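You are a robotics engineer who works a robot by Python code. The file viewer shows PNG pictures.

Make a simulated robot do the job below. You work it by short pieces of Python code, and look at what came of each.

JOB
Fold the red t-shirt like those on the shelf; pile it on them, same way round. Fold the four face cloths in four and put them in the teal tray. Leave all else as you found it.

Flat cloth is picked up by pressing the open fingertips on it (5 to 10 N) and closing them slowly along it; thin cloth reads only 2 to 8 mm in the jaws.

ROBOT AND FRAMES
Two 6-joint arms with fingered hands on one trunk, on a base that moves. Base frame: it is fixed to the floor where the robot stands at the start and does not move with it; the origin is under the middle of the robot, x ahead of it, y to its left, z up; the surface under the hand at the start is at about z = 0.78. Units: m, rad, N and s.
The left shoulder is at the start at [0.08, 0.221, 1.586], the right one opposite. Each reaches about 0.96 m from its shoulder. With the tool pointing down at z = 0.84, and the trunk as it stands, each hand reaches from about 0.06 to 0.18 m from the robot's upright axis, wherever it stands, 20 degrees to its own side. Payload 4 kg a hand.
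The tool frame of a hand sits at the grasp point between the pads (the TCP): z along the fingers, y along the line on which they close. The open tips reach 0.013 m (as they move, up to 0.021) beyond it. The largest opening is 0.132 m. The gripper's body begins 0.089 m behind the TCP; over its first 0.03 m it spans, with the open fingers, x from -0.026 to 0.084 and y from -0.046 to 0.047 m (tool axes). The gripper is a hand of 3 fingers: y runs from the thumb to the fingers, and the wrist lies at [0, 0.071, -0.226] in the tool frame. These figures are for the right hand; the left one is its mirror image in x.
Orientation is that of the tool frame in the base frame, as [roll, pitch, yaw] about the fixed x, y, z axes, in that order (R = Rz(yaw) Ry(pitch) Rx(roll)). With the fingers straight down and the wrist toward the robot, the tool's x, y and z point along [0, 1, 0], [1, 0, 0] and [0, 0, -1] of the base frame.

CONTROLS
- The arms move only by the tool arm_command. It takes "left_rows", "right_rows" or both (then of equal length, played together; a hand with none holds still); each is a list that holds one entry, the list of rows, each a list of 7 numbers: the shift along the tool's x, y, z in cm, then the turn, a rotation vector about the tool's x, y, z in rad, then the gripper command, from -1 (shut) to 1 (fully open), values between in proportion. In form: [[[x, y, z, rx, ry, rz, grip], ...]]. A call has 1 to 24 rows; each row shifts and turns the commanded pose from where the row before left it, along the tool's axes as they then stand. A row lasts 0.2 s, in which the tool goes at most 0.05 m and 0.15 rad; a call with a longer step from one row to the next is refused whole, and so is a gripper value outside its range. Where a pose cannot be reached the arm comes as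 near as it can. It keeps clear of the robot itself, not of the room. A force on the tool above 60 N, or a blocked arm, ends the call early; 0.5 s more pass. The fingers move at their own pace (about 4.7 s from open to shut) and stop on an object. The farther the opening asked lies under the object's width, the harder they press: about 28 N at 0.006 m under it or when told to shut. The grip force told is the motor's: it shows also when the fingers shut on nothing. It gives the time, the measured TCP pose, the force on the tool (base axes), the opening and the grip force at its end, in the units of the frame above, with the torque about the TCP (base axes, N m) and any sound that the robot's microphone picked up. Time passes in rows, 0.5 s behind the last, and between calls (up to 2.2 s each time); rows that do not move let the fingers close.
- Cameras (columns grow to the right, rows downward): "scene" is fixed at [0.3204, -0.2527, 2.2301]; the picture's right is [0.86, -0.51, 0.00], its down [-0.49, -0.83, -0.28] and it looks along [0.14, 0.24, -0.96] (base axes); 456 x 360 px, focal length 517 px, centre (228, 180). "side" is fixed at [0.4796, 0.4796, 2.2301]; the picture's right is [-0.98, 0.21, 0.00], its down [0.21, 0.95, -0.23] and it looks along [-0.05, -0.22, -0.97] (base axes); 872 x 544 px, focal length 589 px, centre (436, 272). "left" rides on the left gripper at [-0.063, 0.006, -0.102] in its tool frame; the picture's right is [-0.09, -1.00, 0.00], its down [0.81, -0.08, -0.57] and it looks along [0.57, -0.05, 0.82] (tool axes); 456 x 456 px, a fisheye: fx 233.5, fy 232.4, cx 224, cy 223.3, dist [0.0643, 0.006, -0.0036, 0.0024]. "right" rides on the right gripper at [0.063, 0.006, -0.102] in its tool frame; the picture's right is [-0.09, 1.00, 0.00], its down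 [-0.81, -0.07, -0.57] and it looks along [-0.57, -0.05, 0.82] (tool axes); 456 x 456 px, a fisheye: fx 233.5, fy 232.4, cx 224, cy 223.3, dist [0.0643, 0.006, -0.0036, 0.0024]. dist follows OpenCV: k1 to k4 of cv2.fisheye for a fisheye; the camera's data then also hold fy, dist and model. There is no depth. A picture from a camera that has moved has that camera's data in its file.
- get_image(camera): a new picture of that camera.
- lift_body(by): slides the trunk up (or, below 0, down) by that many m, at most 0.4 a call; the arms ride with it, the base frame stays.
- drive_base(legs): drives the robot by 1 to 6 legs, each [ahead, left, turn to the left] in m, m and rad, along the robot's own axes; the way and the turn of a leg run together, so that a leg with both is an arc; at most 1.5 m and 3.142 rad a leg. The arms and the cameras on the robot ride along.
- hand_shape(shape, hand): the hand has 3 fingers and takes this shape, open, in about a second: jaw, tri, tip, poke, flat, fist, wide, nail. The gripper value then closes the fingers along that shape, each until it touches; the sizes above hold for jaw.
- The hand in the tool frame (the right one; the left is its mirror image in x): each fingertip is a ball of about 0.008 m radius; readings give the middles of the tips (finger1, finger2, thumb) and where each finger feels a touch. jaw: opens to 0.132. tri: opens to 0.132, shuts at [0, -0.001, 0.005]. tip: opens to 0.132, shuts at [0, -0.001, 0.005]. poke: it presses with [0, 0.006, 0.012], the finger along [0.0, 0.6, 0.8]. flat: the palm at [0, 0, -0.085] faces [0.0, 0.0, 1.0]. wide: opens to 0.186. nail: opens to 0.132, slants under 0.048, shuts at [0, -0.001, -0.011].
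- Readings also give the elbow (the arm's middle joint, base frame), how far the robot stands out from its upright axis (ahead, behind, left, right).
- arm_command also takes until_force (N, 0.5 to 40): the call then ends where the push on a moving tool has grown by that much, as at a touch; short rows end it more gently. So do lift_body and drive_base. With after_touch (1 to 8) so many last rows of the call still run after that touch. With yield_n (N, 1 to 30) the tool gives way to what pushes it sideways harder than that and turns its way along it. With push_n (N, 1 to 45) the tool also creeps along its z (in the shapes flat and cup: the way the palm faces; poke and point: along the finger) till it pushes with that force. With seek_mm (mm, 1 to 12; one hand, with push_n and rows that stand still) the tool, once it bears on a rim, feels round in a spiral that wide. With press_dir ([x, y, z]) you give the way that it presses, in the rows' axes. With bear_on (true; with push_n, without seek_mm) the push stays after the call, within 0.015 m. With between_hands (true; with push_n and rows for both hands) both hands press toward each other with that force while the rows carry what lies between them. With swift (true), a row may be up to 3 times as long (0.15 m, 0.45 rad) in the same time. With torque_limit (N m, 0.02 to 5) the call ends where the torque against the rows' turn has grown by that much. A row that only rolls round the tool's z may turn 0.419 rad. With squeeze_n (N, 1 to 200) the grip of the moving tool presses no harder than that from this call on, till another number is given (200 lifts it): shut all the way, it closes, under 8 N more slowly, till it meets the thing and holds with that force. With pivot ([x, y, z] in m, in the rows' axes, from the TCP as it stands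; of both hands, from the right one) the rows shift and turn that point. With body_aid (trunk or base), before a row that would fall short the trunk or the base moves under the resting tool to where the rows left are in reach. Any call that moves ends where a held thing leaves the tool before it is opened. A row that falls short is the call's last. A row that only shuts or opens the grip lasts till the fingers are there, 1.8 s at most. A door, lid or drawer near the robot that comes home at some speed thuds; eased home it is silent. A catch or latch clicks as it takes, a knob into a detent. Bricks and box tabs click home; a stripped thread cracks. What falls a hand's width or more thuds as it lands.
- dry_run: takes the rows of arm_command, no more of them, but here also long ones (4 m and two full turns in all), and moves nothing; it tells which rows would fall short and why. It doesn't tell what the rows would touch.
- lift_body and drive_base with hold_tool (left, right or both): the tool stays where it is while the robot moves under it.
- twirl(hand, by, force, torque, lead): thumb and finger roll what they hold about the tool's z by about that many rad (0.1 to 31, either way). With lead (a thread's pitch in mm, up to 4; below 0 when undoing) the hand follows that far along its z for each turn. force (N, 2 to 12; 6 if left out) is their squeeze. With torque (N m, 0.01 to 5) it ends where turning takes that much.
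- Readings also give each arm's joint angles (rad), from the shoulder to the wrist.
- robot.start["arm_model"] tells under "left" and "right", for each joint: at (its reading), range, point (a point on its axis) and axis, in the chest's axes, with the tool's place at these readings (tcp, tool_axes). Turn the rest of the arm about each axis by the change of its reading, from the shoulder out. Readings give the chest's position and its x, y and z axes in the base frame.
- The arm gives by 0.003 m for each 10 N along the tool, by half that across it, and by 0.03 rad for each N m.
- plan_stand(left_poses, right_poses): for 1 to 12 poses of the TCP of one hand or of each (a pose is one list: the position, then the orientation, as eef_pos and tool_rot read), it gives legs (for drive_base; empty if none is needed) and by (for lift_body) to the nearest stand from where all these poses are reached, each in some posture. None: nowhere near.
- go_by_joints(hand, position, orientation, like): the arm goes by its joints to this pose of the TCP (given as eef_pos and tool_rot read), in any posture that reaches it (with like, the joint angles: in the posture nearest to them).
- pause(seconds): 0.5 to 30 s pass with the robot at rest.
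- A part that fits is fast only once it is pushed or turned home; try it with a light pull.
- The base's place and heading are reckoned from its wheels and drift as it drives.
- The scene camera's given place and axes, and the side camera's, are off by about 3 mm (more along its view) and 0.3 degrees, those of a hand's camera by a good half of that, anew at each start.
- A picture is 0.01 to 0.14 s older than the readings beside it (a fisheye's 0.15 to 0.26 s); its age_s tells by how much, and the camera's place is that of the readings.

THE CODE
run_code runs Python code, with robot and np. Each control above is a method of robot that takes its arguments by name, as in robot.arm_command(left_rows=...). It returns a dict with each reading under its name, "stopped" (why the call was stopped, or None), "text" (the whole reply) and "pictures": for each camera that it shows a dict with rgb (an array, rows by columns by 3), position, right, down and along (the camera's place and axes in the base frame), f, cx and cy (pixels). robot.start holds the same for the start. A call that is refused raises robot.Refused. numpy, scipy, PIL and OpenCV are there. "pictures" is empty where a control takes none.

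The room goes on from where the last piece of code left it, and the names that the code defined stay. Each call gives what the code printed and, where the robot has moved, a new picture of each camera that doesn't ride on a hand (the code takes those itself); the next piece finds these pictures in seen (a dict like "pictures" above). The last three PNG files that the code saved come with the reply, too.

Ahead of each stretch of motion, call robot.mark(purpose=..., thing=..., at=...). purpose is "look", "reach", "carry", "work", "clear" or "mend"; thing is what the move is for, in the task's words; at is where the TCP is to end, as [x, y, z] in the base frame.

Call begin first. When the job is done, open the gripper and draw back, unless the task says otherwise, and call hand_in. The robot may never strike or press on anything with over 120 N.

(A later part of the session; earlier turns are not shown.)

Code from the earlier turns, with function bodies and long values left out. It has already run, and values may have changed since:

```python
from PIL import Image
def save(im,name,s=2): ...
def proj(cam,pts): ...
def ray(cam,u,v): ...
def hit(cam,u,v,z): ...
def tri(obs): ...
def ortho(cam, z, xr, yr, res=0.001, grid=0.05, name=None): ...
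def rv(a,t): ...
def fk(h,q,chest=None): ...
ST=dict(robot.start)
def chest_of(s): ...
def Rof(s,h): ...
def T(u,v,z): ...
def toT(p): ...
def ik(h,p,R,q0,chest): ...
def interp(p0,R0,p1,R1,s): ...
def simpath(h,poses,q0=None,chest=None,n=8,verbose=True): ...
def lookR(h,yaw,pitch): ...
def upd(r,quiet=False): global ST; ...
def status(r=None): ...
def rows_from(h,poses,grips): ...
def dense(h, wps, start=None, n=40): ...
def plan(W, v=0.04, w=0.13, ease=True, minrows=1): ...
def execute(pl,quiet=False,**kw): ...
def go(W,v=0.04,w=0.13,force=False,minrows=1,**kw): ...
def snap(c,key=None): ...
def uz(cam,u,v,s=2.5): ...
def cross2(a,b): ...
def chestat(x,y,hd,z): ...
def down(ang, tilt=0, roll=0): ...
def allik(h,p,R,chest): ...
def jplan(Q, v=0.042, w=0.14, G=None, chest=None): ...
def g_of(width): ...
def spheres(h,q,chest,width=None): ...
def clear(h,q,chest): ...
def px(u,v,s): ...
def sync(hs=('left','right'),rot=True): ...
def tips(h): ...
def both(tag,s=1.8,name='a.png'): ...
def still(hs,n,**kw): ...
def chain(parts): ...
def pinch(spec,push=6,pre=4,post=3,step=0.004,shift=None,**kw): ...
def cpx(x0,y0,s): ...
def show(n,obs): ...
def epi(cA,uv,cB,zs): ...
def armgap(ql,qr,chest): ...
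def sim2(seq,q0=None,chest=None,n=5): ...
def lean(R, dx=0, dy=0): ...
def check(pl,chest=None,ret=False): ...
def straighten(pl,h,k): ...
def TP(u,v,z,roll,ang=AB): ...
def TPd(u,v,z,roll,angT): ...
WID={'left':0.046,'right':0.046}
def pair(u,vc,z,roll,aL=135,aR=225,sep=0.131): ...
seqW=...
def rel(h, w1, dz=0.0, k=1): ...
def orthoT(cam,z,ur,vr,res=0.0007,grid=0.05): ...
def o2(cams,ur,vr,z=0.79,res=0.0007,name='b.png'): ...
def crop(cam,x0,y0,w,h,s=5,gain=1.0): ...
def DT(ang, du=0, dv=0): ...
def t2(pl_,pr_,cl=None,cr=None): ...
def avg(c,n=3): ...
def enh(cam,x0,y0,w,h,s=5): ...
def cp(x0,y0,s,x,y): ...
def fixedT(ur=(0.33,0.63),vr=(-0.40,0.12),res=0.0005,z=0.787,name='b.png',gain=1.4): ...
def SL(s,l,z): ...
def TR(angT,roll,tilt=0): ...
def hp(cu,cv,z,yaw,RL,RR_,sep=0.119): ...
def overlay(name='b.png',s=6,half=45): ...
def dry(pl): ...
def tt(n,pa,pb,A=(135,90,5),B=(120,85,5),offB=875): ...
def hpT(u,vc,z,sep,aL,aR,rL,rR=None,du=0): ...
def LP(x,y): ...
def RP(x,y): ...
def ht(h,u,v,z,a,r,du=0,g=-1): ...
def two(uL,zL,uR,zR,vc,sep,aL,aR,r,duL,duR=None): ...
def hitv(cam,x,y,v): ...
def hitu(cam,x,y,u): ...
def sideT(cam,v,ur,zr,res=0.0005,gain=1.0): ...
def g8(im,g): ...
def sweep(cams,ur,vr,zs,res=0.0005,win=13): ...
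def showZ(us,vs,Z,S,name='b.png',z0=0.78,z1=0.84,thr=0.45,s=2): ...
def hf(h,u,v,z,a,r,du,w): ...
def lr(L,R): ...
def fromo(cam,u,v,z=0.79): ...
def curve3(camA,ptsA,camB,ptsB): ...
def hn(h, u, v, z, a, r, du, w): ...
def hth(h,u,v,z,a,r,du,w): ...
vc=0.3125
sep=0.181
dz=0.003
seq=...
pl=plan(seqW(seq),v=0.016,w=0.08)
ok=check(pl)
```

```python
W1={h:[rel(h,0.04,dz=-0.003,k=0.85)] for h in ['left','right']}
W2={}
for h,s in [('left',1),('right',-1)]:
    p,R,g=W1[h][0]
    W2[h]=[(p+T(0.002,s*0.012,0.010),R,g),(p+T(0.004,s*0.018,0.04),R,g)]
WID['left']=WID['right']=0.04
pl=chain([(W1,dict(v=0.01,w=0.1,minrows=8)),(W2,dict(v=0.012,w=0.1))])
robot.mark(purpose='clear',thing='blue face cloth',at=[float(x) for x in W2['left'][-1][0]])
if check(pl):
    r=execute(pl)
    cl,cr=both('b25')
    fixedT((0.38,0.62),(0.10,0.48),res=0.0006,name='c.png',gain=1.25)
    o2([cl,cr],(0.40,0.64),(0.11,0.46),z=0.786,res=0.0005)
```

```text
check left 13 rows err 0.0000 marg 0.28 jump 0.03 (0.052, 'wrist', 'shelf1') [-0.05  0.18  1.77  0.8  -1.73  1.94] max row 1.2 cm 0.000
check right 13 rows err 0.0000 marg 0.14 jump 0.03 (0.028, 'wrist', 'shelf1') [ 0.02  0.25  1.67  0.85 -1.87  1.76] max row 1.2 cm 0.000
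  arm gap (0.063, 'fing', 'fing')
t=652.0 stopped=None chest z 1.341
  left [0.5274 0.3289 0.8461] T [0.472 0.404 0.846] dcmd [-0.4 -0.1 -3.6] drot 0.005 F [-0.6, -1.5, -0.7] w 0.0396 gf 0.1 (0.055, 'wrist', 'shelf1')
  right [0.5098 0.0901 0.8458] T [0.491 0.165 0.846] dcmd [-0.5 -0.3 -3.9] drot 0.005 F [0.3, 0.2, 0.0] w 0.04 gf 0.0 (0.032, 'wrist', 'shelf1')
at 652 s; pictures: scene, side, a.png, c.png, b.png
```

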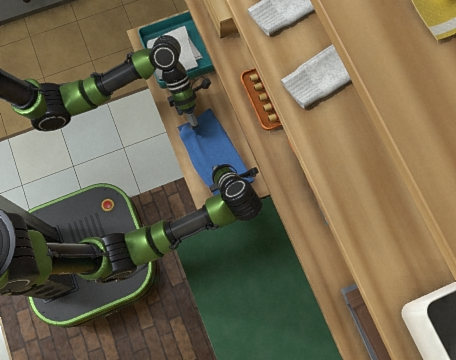

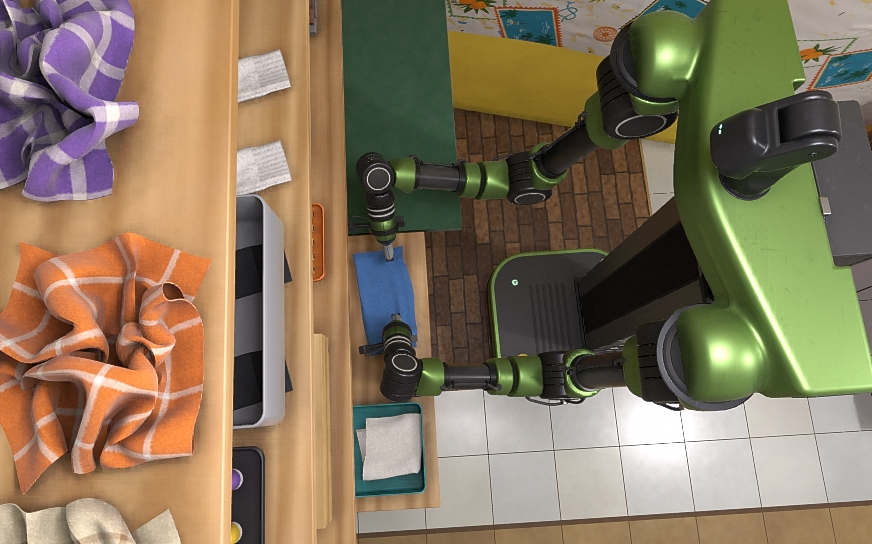

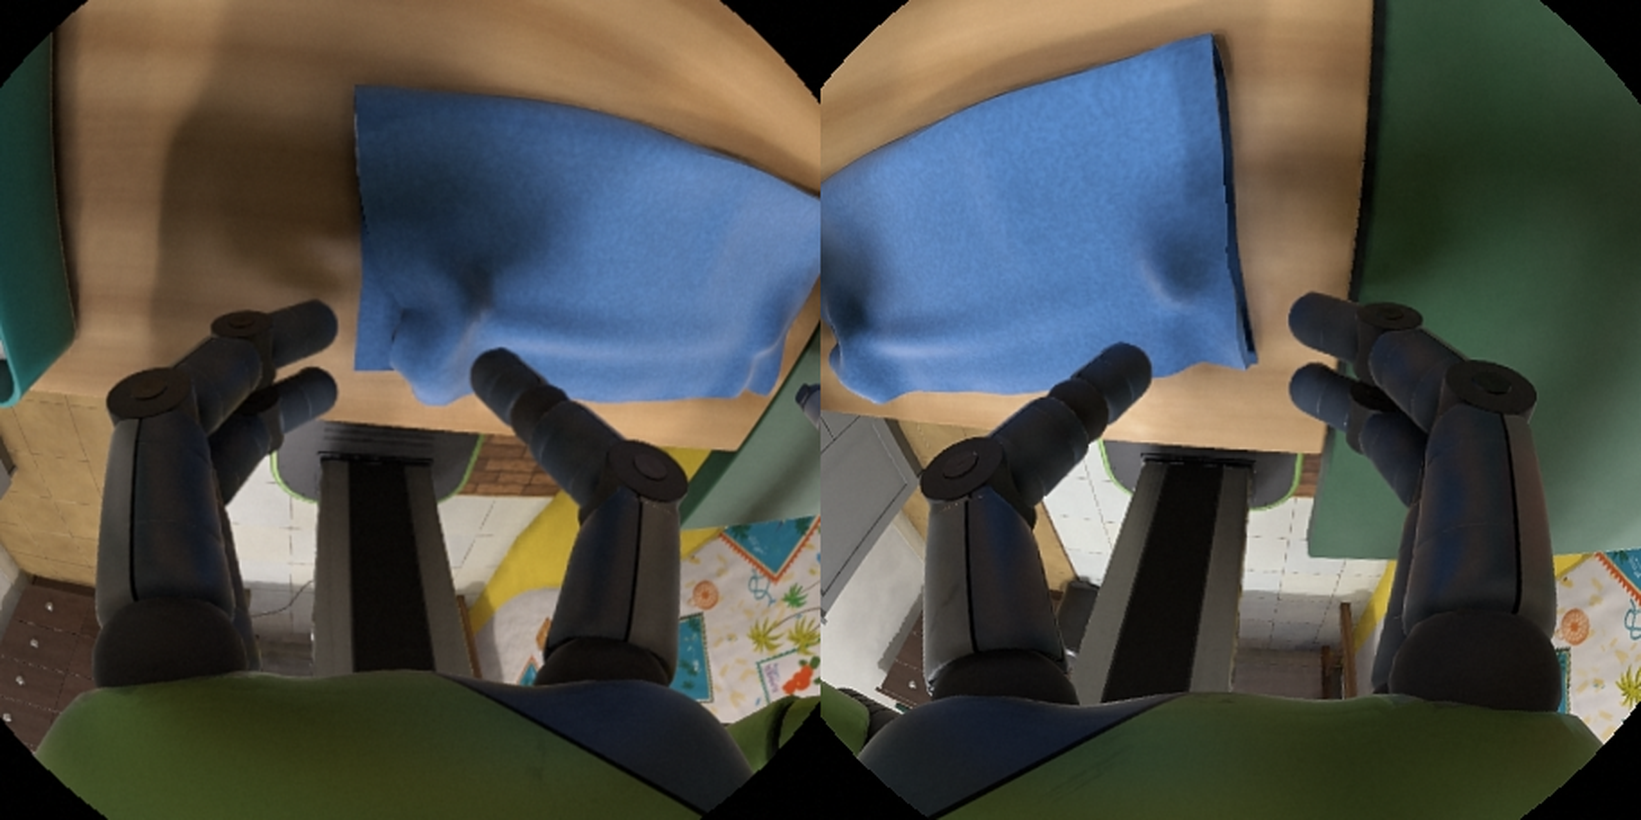

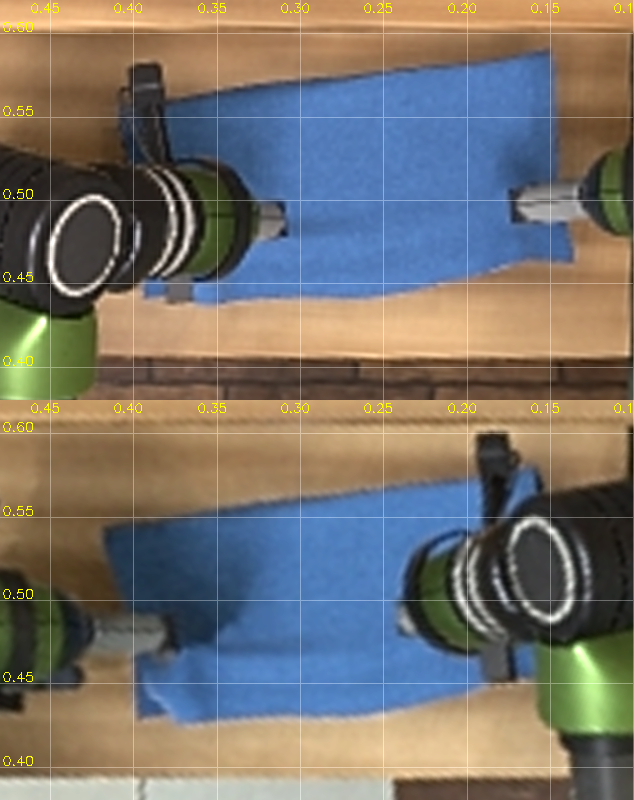

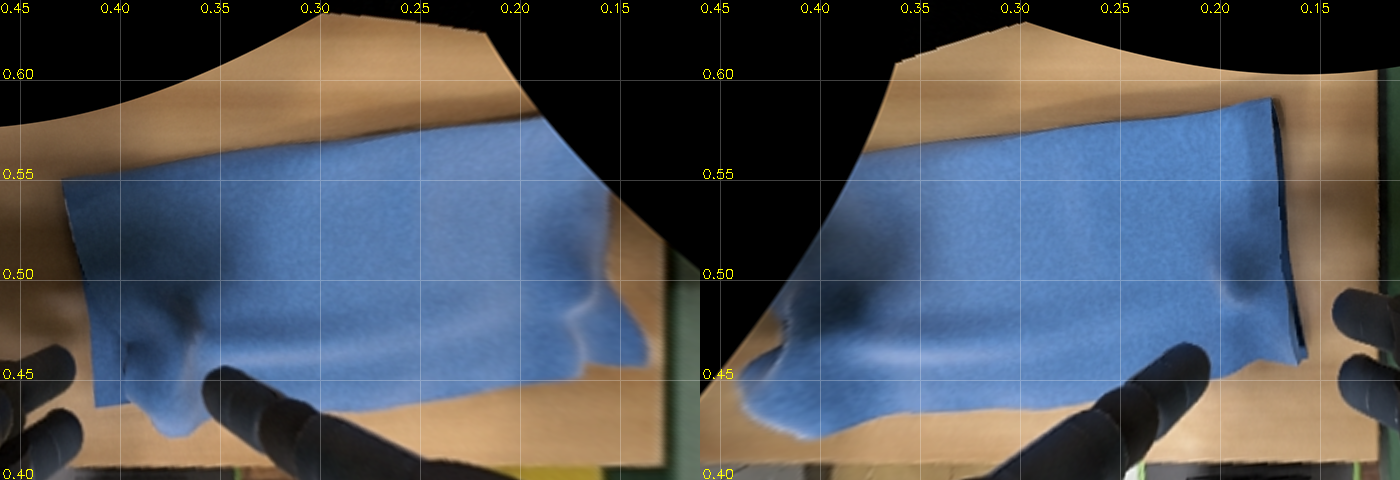

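```python
WID['left']=0.042; dz=0.003
W={'left':[ht('left',0.488,0.36,0.846,96,3,0,g_of(0.042)),ht('left',0.506,0.302,0.835,97,1,0,g_of(0.042)),ht('left',0.509,0.292,0.811+dz,97,0,0,g_of(0.042))],
   'right':[ht('right',0.50,0.13,0.857,270,22,-4,g_of(0.04)),ht('right',0.51,0.10,0.868,265,36,-8,g_of(0.04)),ht('right',0.52,0.085,0.874,262,42,-10,g_of(0.04))]}
robot.mark(purpose='reach',thing='blue face cloth',at=[float(x) for x in W['left'][-1][0]])
r=go(W,v=0.025,w=0.11)
cl,cr=both('b26'); print([np.round(toT(t),3) for t in tips('left')])
o2([cl,cr],(0.40,0.64),(0.11,0.46),z=0.788,res=0.0005)
```

```text
check left 8 rows err 0.0000 marg 0.29 jump 0.06 (0.036, 'wrist', 'shelf1') [-0.33  0.32  1.48  0.62 -1.49  2.05] max row 2.3 cm 0.017
check right 8 rows err 0.0000 marg 0.15 jump 0.09 (0.032, 'wrist', 'shelf1') [ 0.43  0.25  1.43  1.48 -1.83  1.48] max row 1.4 cm 0.099
  arm gap (0.099, 'fing', 'tip')
t=654.9 stopped=None chest z 1.341
  left [0.5462 0.2118 0.8111] T [0.508 0.291 0.811] dcmd [-0.7 -0.8 -2.9] drot 0.005 F [-0.3, -0.7, 0.0] w 0.0403 gf 0.1 (0.055, 'wrist', 'shelf1')
  right [0.5261 0.0057 0.8699] T [0.519 0.084 0.87 ] dcmd [-0.8 -0.6 -4.1] drot 0.003 F [1.5, 0.3, 1.9] w 0.04 gf 0.0 (0.115, 'wrist', 'shelf1')
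[array([0.517, 0.321, 0.806]), array([0.493, 0.318, 0.806]), array([0.513, 0.262, 0.807])]
at 655 s; pictures: scene, side, a.png, b.png
```

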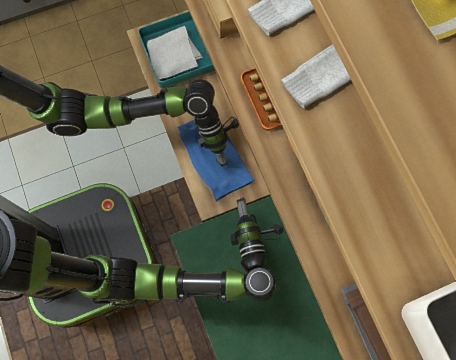

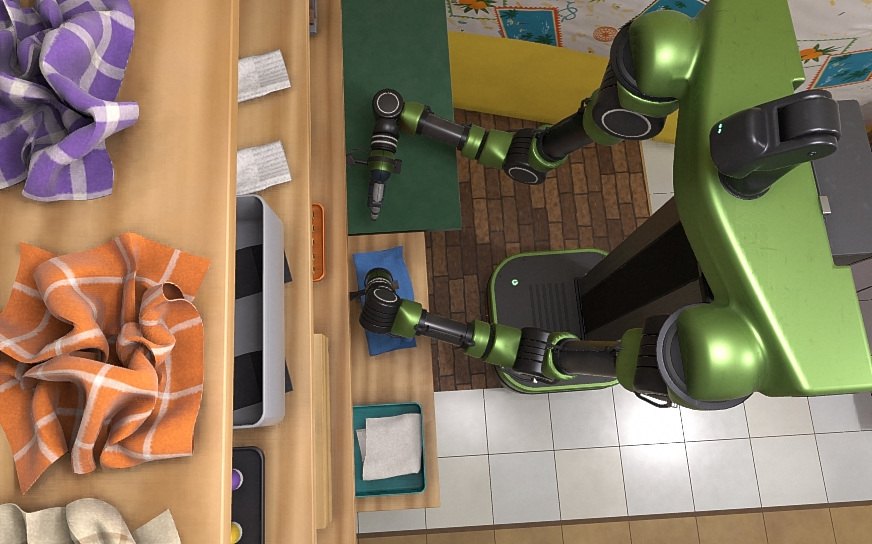

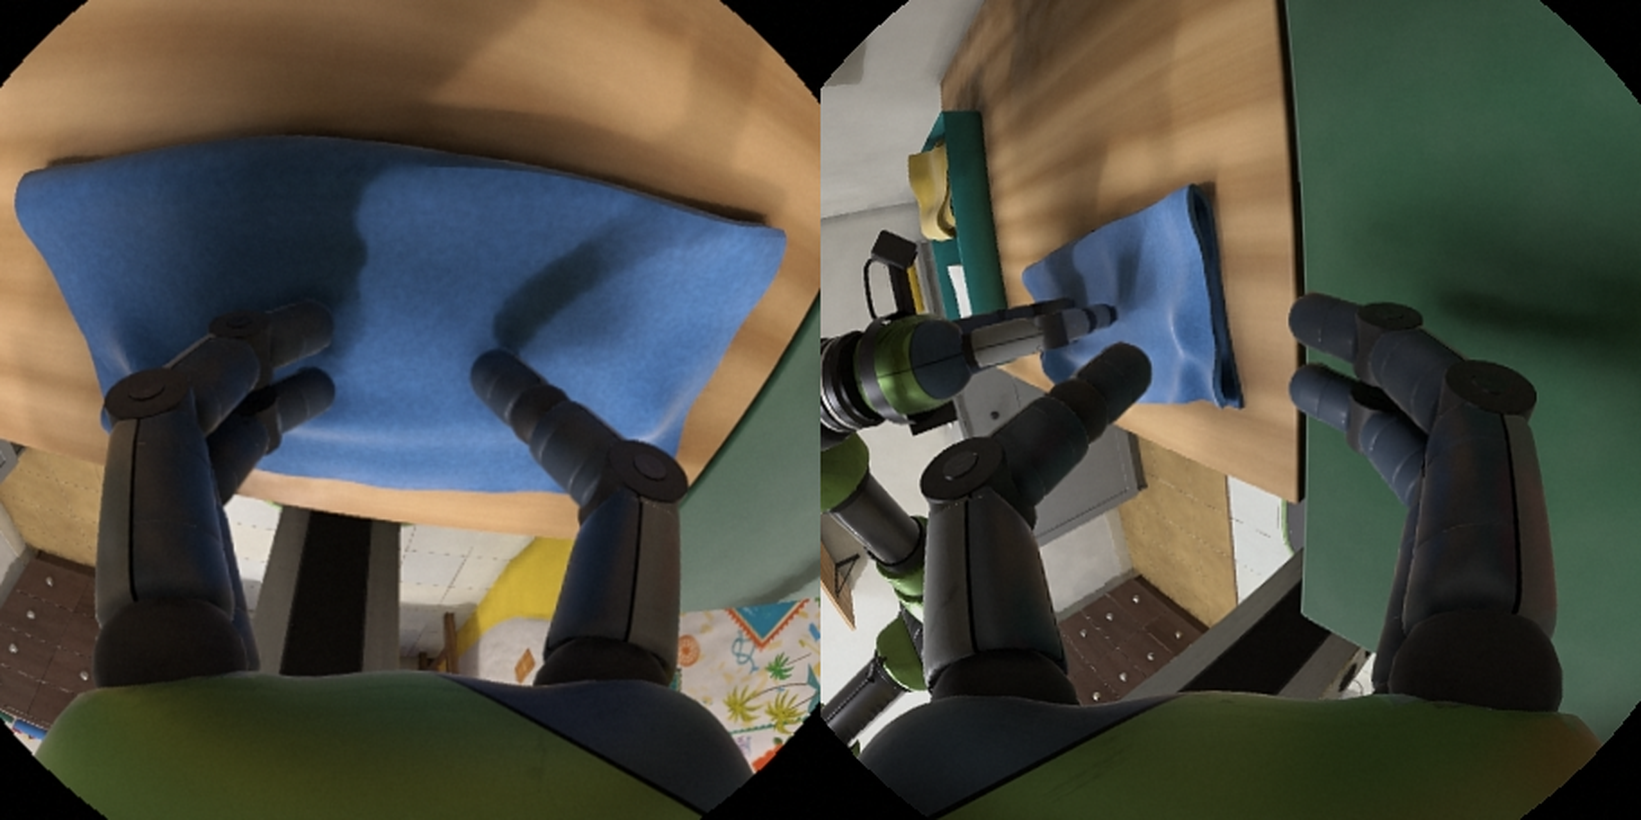

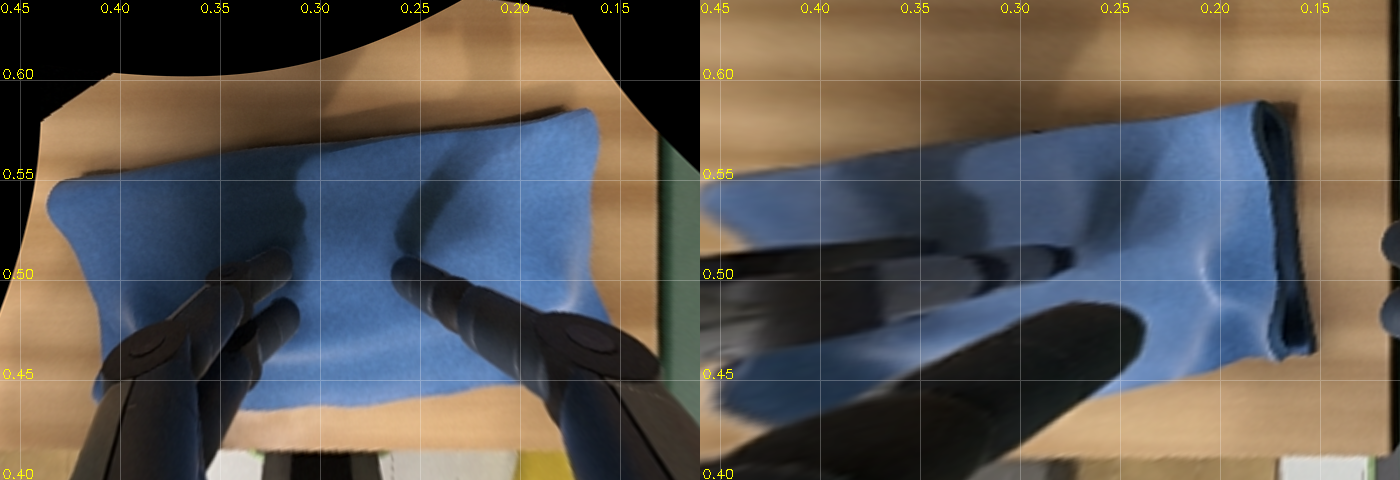

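```python
robot.mark(purpose='work',thing='blue face cloth',at=[float(x) for x in T(0.475,0.315,0.955)])
r=pinch({'left':0},push=8,pre=6,shift={'left':T(0.001,0.002,0)})
cl,cr=both('b27')
if ST['left_gripper_width']>0.011:
    seq=[ht('left',0.508,0.293,0.84,97,0,-3),ht('left',0.495,0.296,0.90,97,2,-10),ht('left',0.475,0.31,0.958,102,7,-11)]
    r=go({'left':seq},v=0.018,w=0.09)
    cl,cr=both('b28',name='c.png')
    Image.fromarray(np.array(crop(cr,0,60,260,260,3.5,1.4))).save('b.png')
```

```text
t=661.1 stopped=None chest z 1.341
  left [0.5476 0.2134 0.7977] T [0.51  0.293 0.798] dcmd [0. 0. 0.] drot 0.004 F [0.2, 0.1, 7.9] w 0.0151 gf 28.0 (0.067, 'wrist', 'shelf1')
  right [0.5263 0.006  0.8703] T [0.519 0.085 0.87 ] dcmd [-0.6 -0.3 -3.7] drot 0.003 F [1.6, 0.5, 2.0] w 0.04 gf 0.0 (0.114, 'wrist', 'shelf1')
left [[-0.0124, 0.011, 0.0023], [0.0121, 0.0094, 0.0032], [0.0, -0.0109, 0.001]]
check left 11 rows err 0.0000 marg 0.40 jump 0.07 (0.034, 'wrist', 'shelf1') [-0.29  0.2   2.05  0.66 -1.61  2.22] max row 1.7 cm 0.036
  arm gap (0.112, 'fing', 'tip')
t=663.9 stopped=None chest z 1.341
  left [0.5151 0.2358 0.9552] T [0.474 0.31  0.955] dcmd [-0.9  0.3 -2.8] drot 0.005 F [-0.6, -1.9, -1.4] w 0.0144 gf 27.9 (0.055, 'cam', 'shelf1')
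  right [0.5266 0.0059 0.8702] T [0.52  0.085 0.87 ] dcmd [-0.3 -0.4 -3.8] drot 0.003 F [2.0, 0.5, 2.1] w 0.04 gf 0.0 (0.114, 'wrist', 'shelf1')
at 664 s; pictures: scene, side, a.png, c.png, b.png
```

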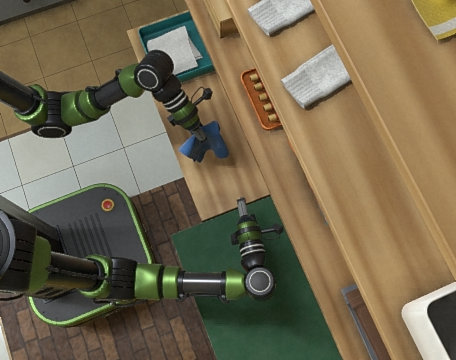

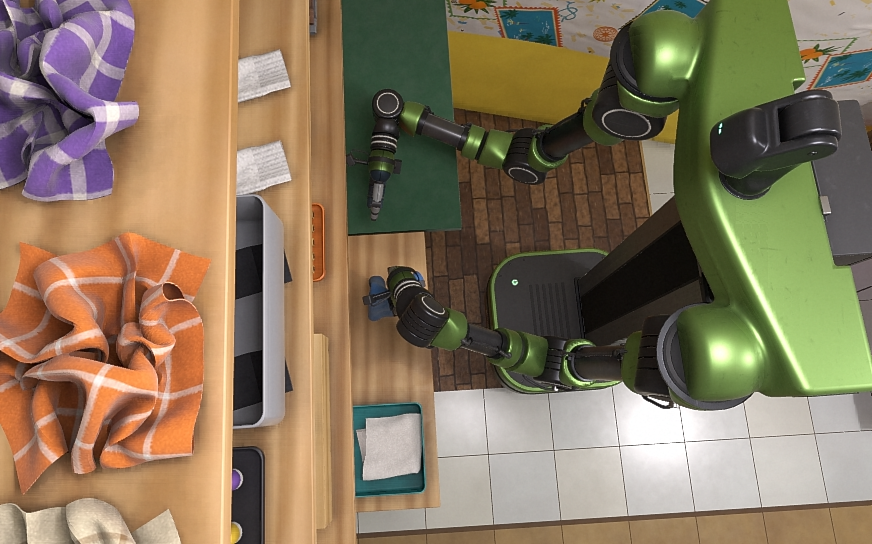

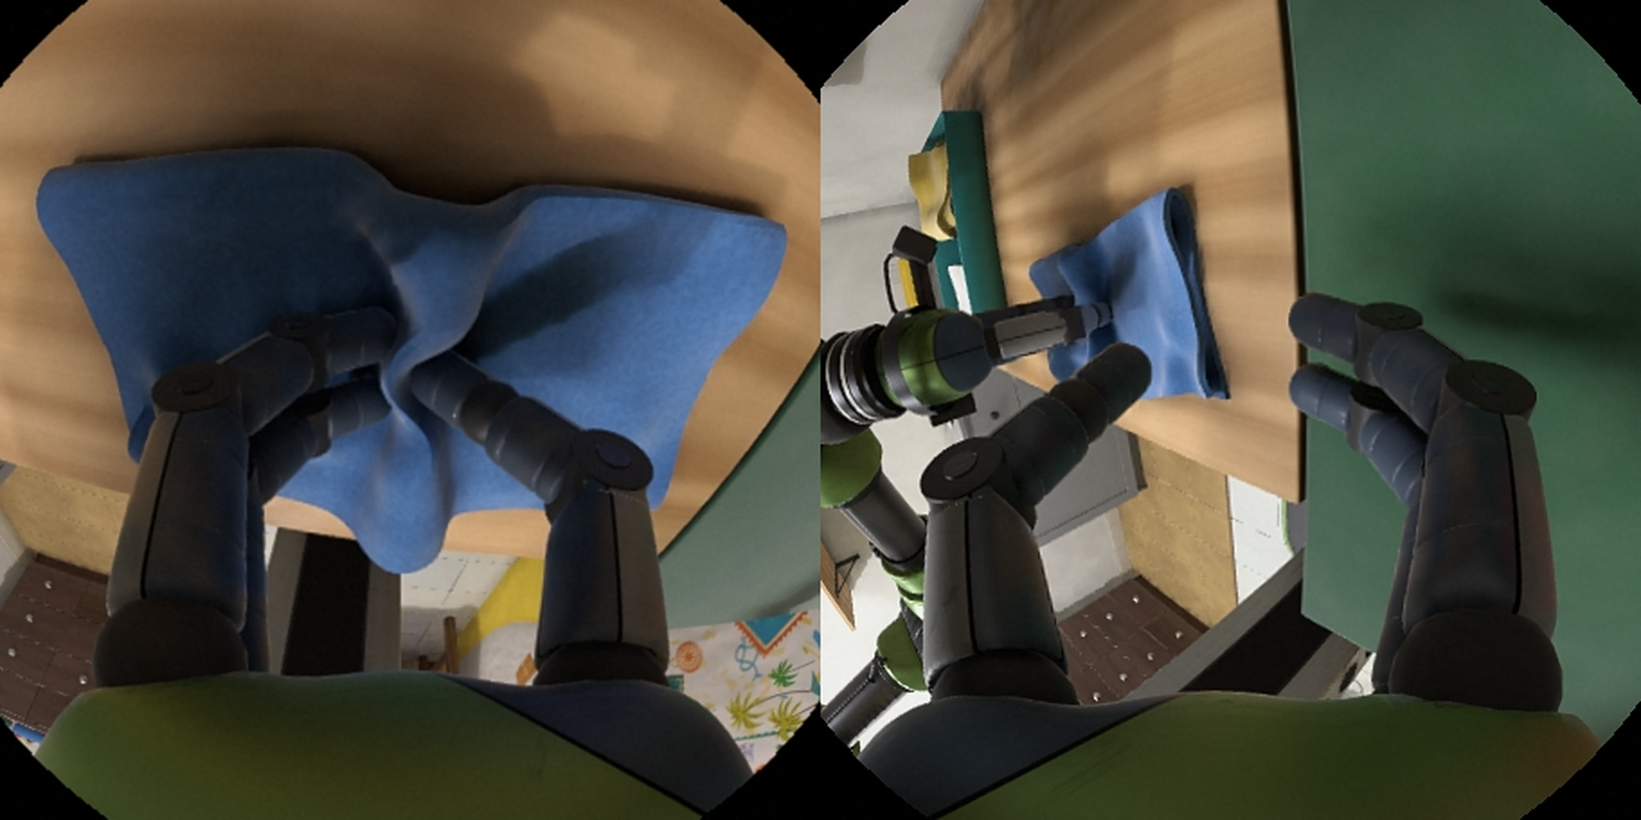

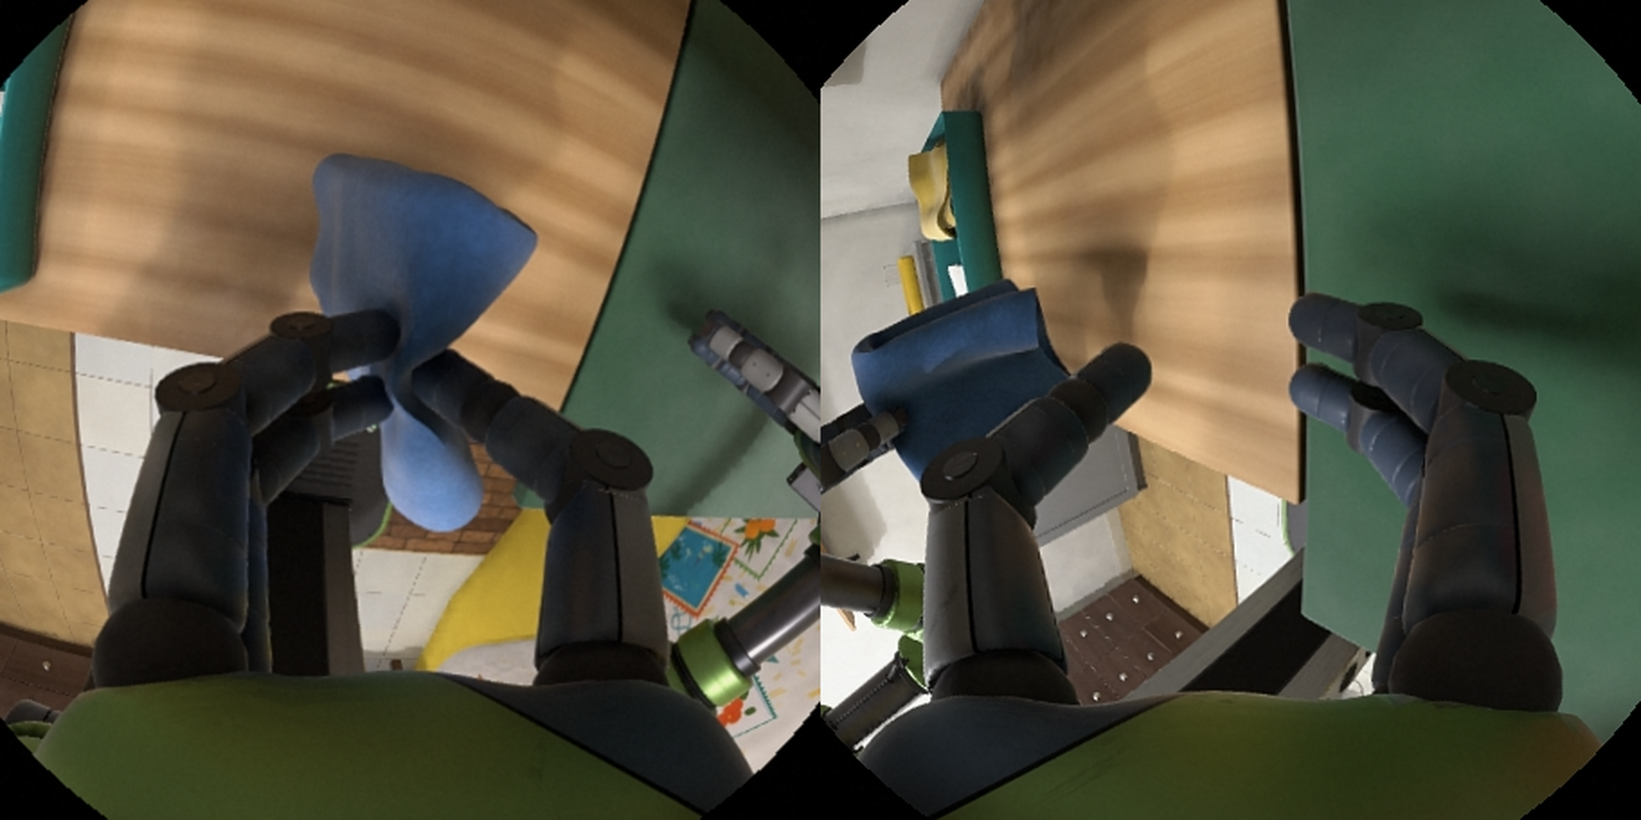

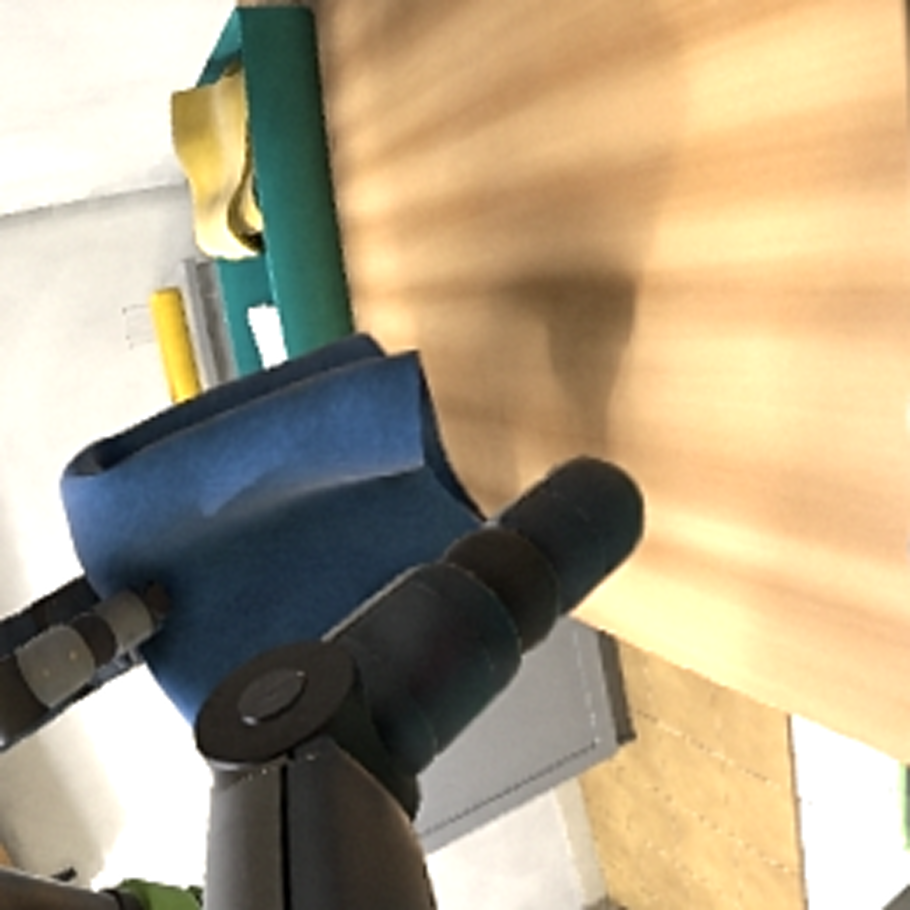

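```python
v0=0.643
robot.mark(purpose='carry',thing='blue face cloth',at=[float(x) for x in T(0.478,v0,0.862)])
seq=[ht('left',0.47,0.42,0.985,130,22,-4),ht('left',0.50,0.56,0.995,168,36,0),ht('left',0.555,v0,0.985,180,42,0)]
pl=plan({'left':seq},v=0.03,w=0.12); ok=check(pl)
if ok and dry(pl): r=execute(pl)
cl,cr=both('b29'); ca=avg('right',6)
Image.fromarray(np.hstack([sideT(ca,0.585,(0.42,0.72),(0.78,1.02),0.0004,1.7),sideT(ca,0.70,(0.42,0.72),(0.78,1.02),0.0004,1.7)])).save('c.png')
fixedT((0.40,0.62),(0.48,0.78),res=0.0005,z=0.87,name='b.png',gain=1.3)
```

```text
check left 15 rows err 0.0000 marg 0.26 jump 0.08 (0.052, 'cam', 'shelf1') [ 0.36 -0.01  2.11  0.56 -0.76  2.66] max row 2.9 cm 0.116
  arm gap (0.181, 'fing', 'fing')
dry: ['every row is in reach']
t=667.6 stopped=None chest z 1.341
  left [0.6459 0.553  0.982 ] T [0.556 0.643 0.982] dcmd [ 1.   0.2 -3. ] drot 0.008 F [-1.0, -4.0, -2.5] w 0.0137 gf 27.3 (0.06, 'palm', 'shelf1')
  right [0.5266 0.0065 0.8703] T [0.52  0.085 0.87 ] dcmd [-0.3  0.2 -3.7] drot 0.005 F [2.1, 0.7, 1.8] w 0.04 gf 0.1 (0.114, 'wrist', 'shelf1')
at 669 s; pictures: scene, side, a.png, c.png, b.png
```

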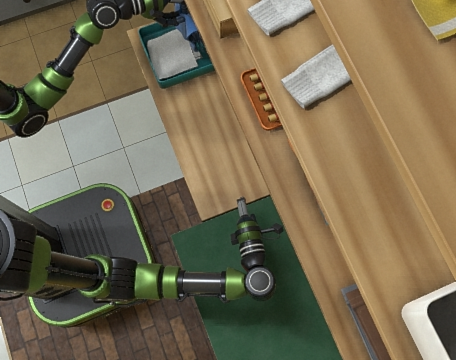

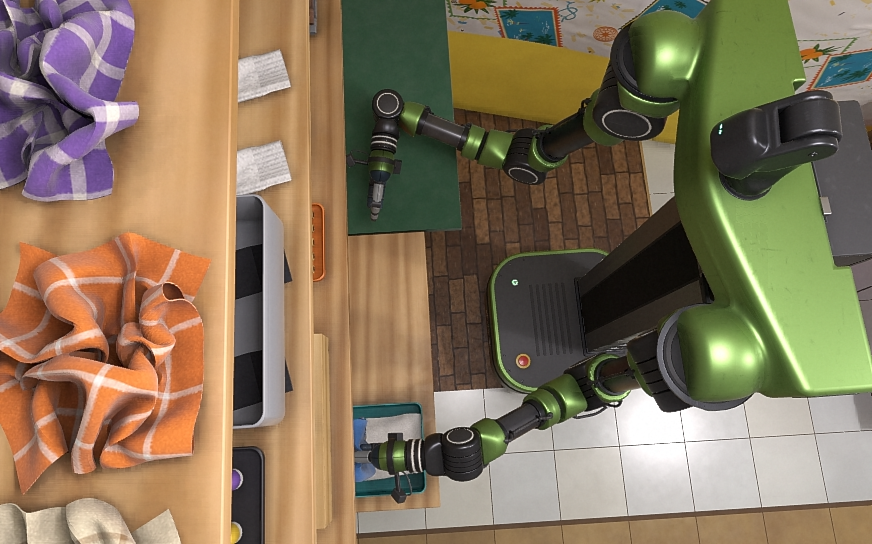

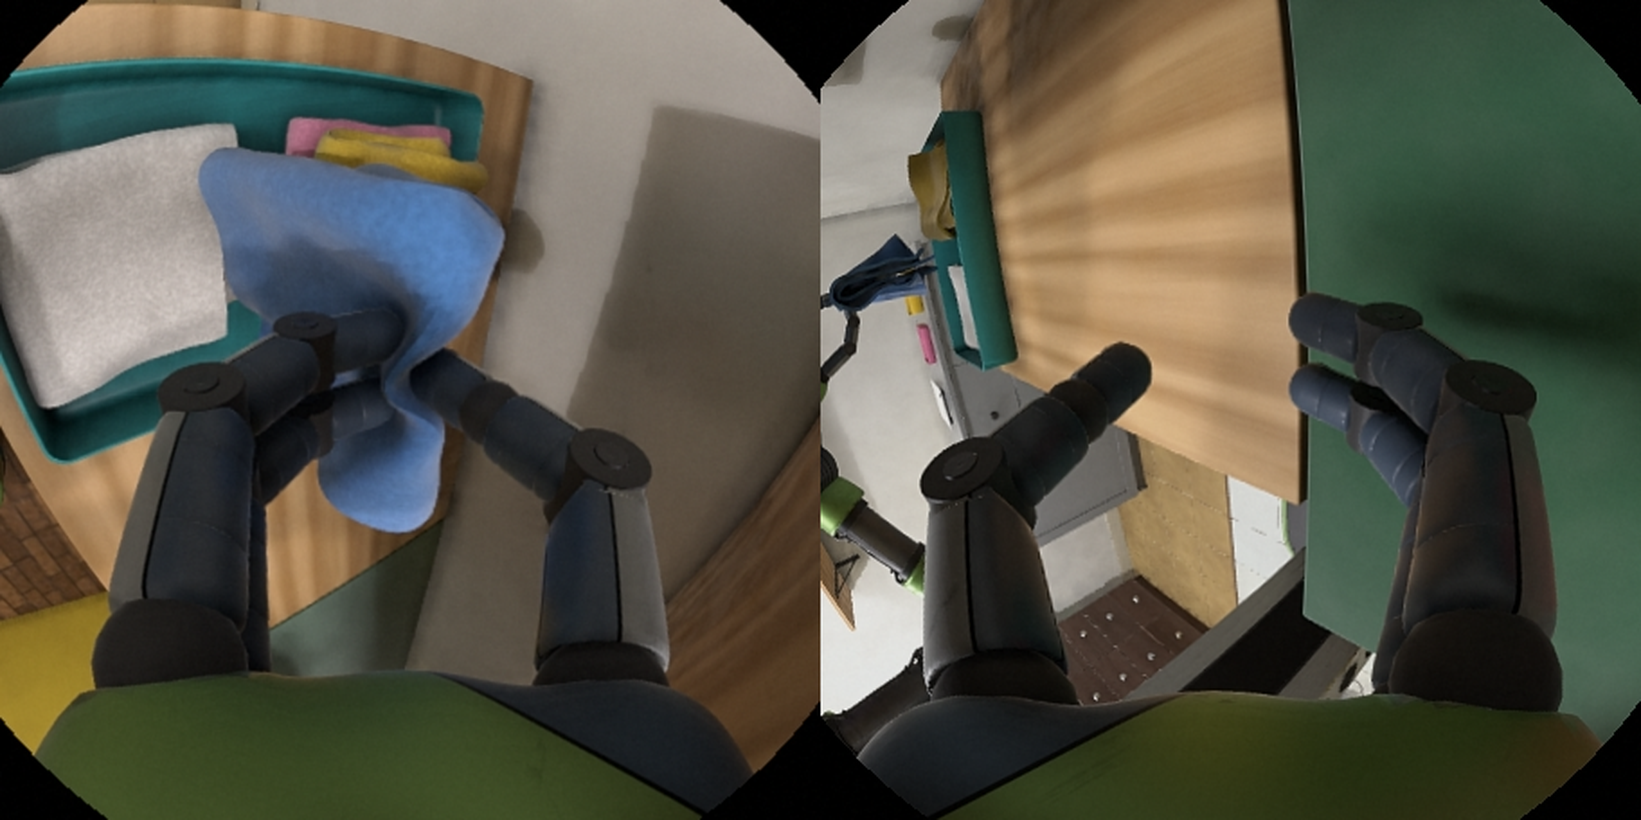

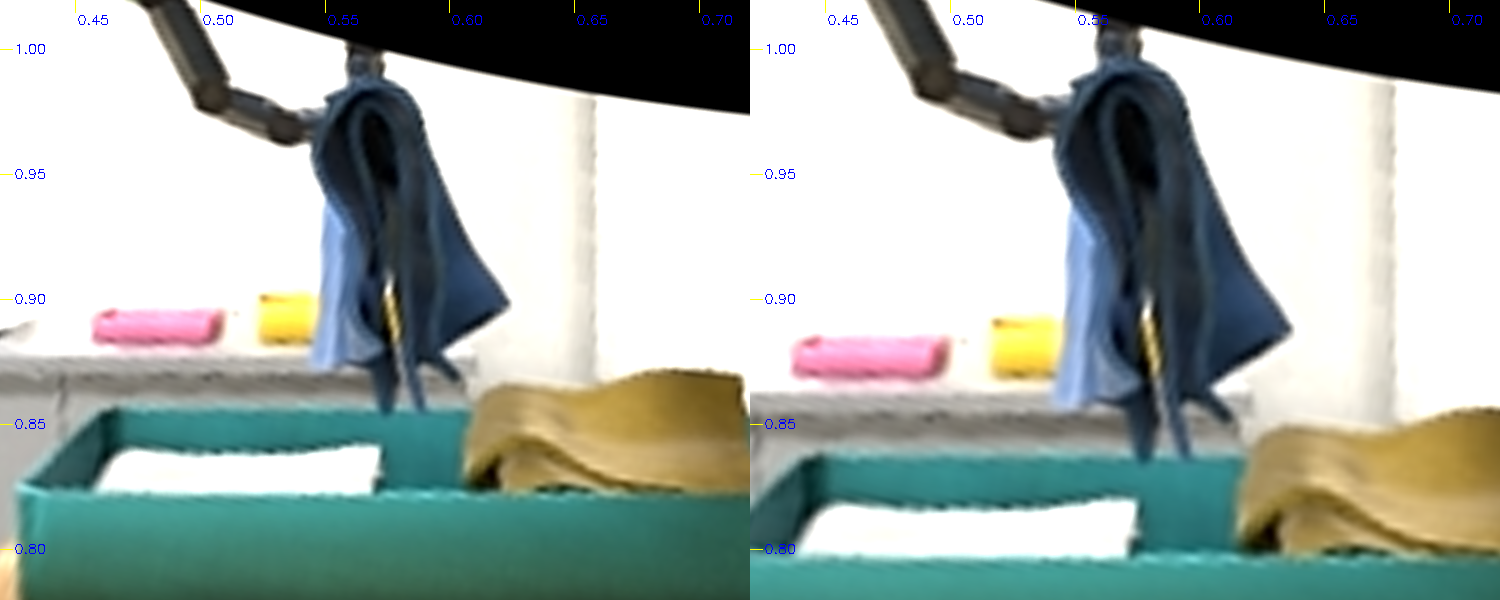

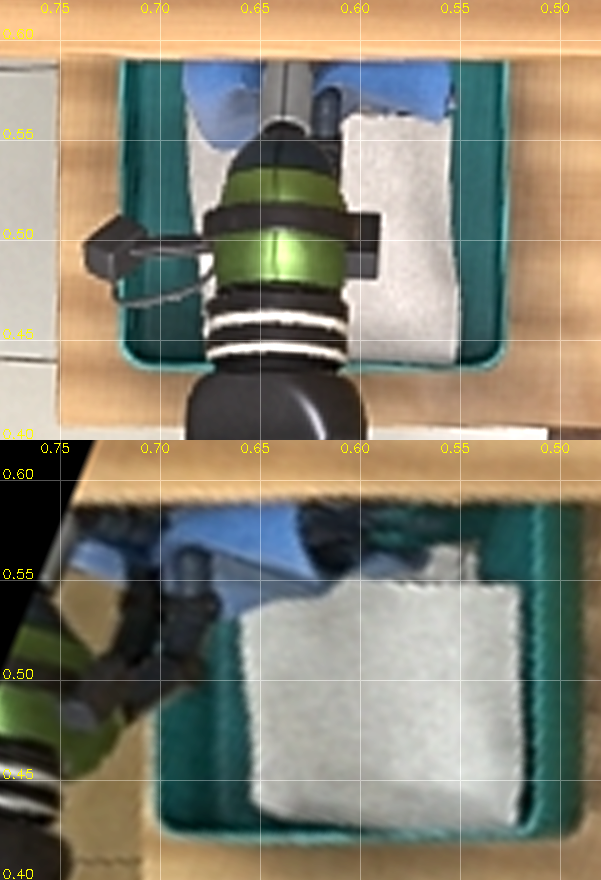

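```python
dz=0.003
seq=[ht('left',0.565,v0,0.958+dz,180,43,0),ht('left',0.556,v0,0.938+dz,180,44,0),ht('left',0.531,v0,0.912+dz,180,44,0),ht('left',0.504,v0,0.886+dz,180,44,0),ht('left',0.486,v0,0.864+dz,180,42,0)]
WID['left']=0.014
pl=plan({'left':seq},v=0.012,w=0.1); ok=check(pl)
if ok and dry(pl): r=execute(pl)
cl,cr=both('b30'); ca=avg('right',5)
Image.fromarray(np.hstack([sideT(ca,0.585,(0.40,0.70),(0.78,0.98),0.0004,1.5),orthoT(cl,0.83,(0.42,0.62),(0.52,0.76),0.0004)[:500]])).save('c.png')
fixedT((0.40,0.62),(0.48,0.78),res=0.0005,z=0.83,name='b.png',gain=1.3)
```

```text
check left 14 rows err 0.0000 marg 0.36 jump 0.05 (0.022, 'fing', 'trayN') [ 0.45 -0.26  1.99  1.01 -0.56  2.14] max row 1.2 cm 0.014
  arm gap (0.272, 'upper', 'upper')
dry: ['every row is in reach']
t=672.1 stopped=None chest z 1.341
  left [0.5772 0.5634 0.8638] T [0.486 0.643 0.864] dcmd [ 0.5  0.3 -3.2] drot 0.007 F [-0.5, -4.0, -1.8] w 0.0137 gf 27.9 (0.02, 'fing', 'trayN')
  right [0.5266 0.0064 0.8702] T [0.52  0.085 0.87 ] dcmd [-0.3  0.1 -3.8] drot 0.003 F [1.7, 0.6, 1.9] w 0.04 gf 0.1 (0.113, 'wrist', 'shelf1')
at 672 s; pictures: scene, side, a.png, c.png, b.png
```

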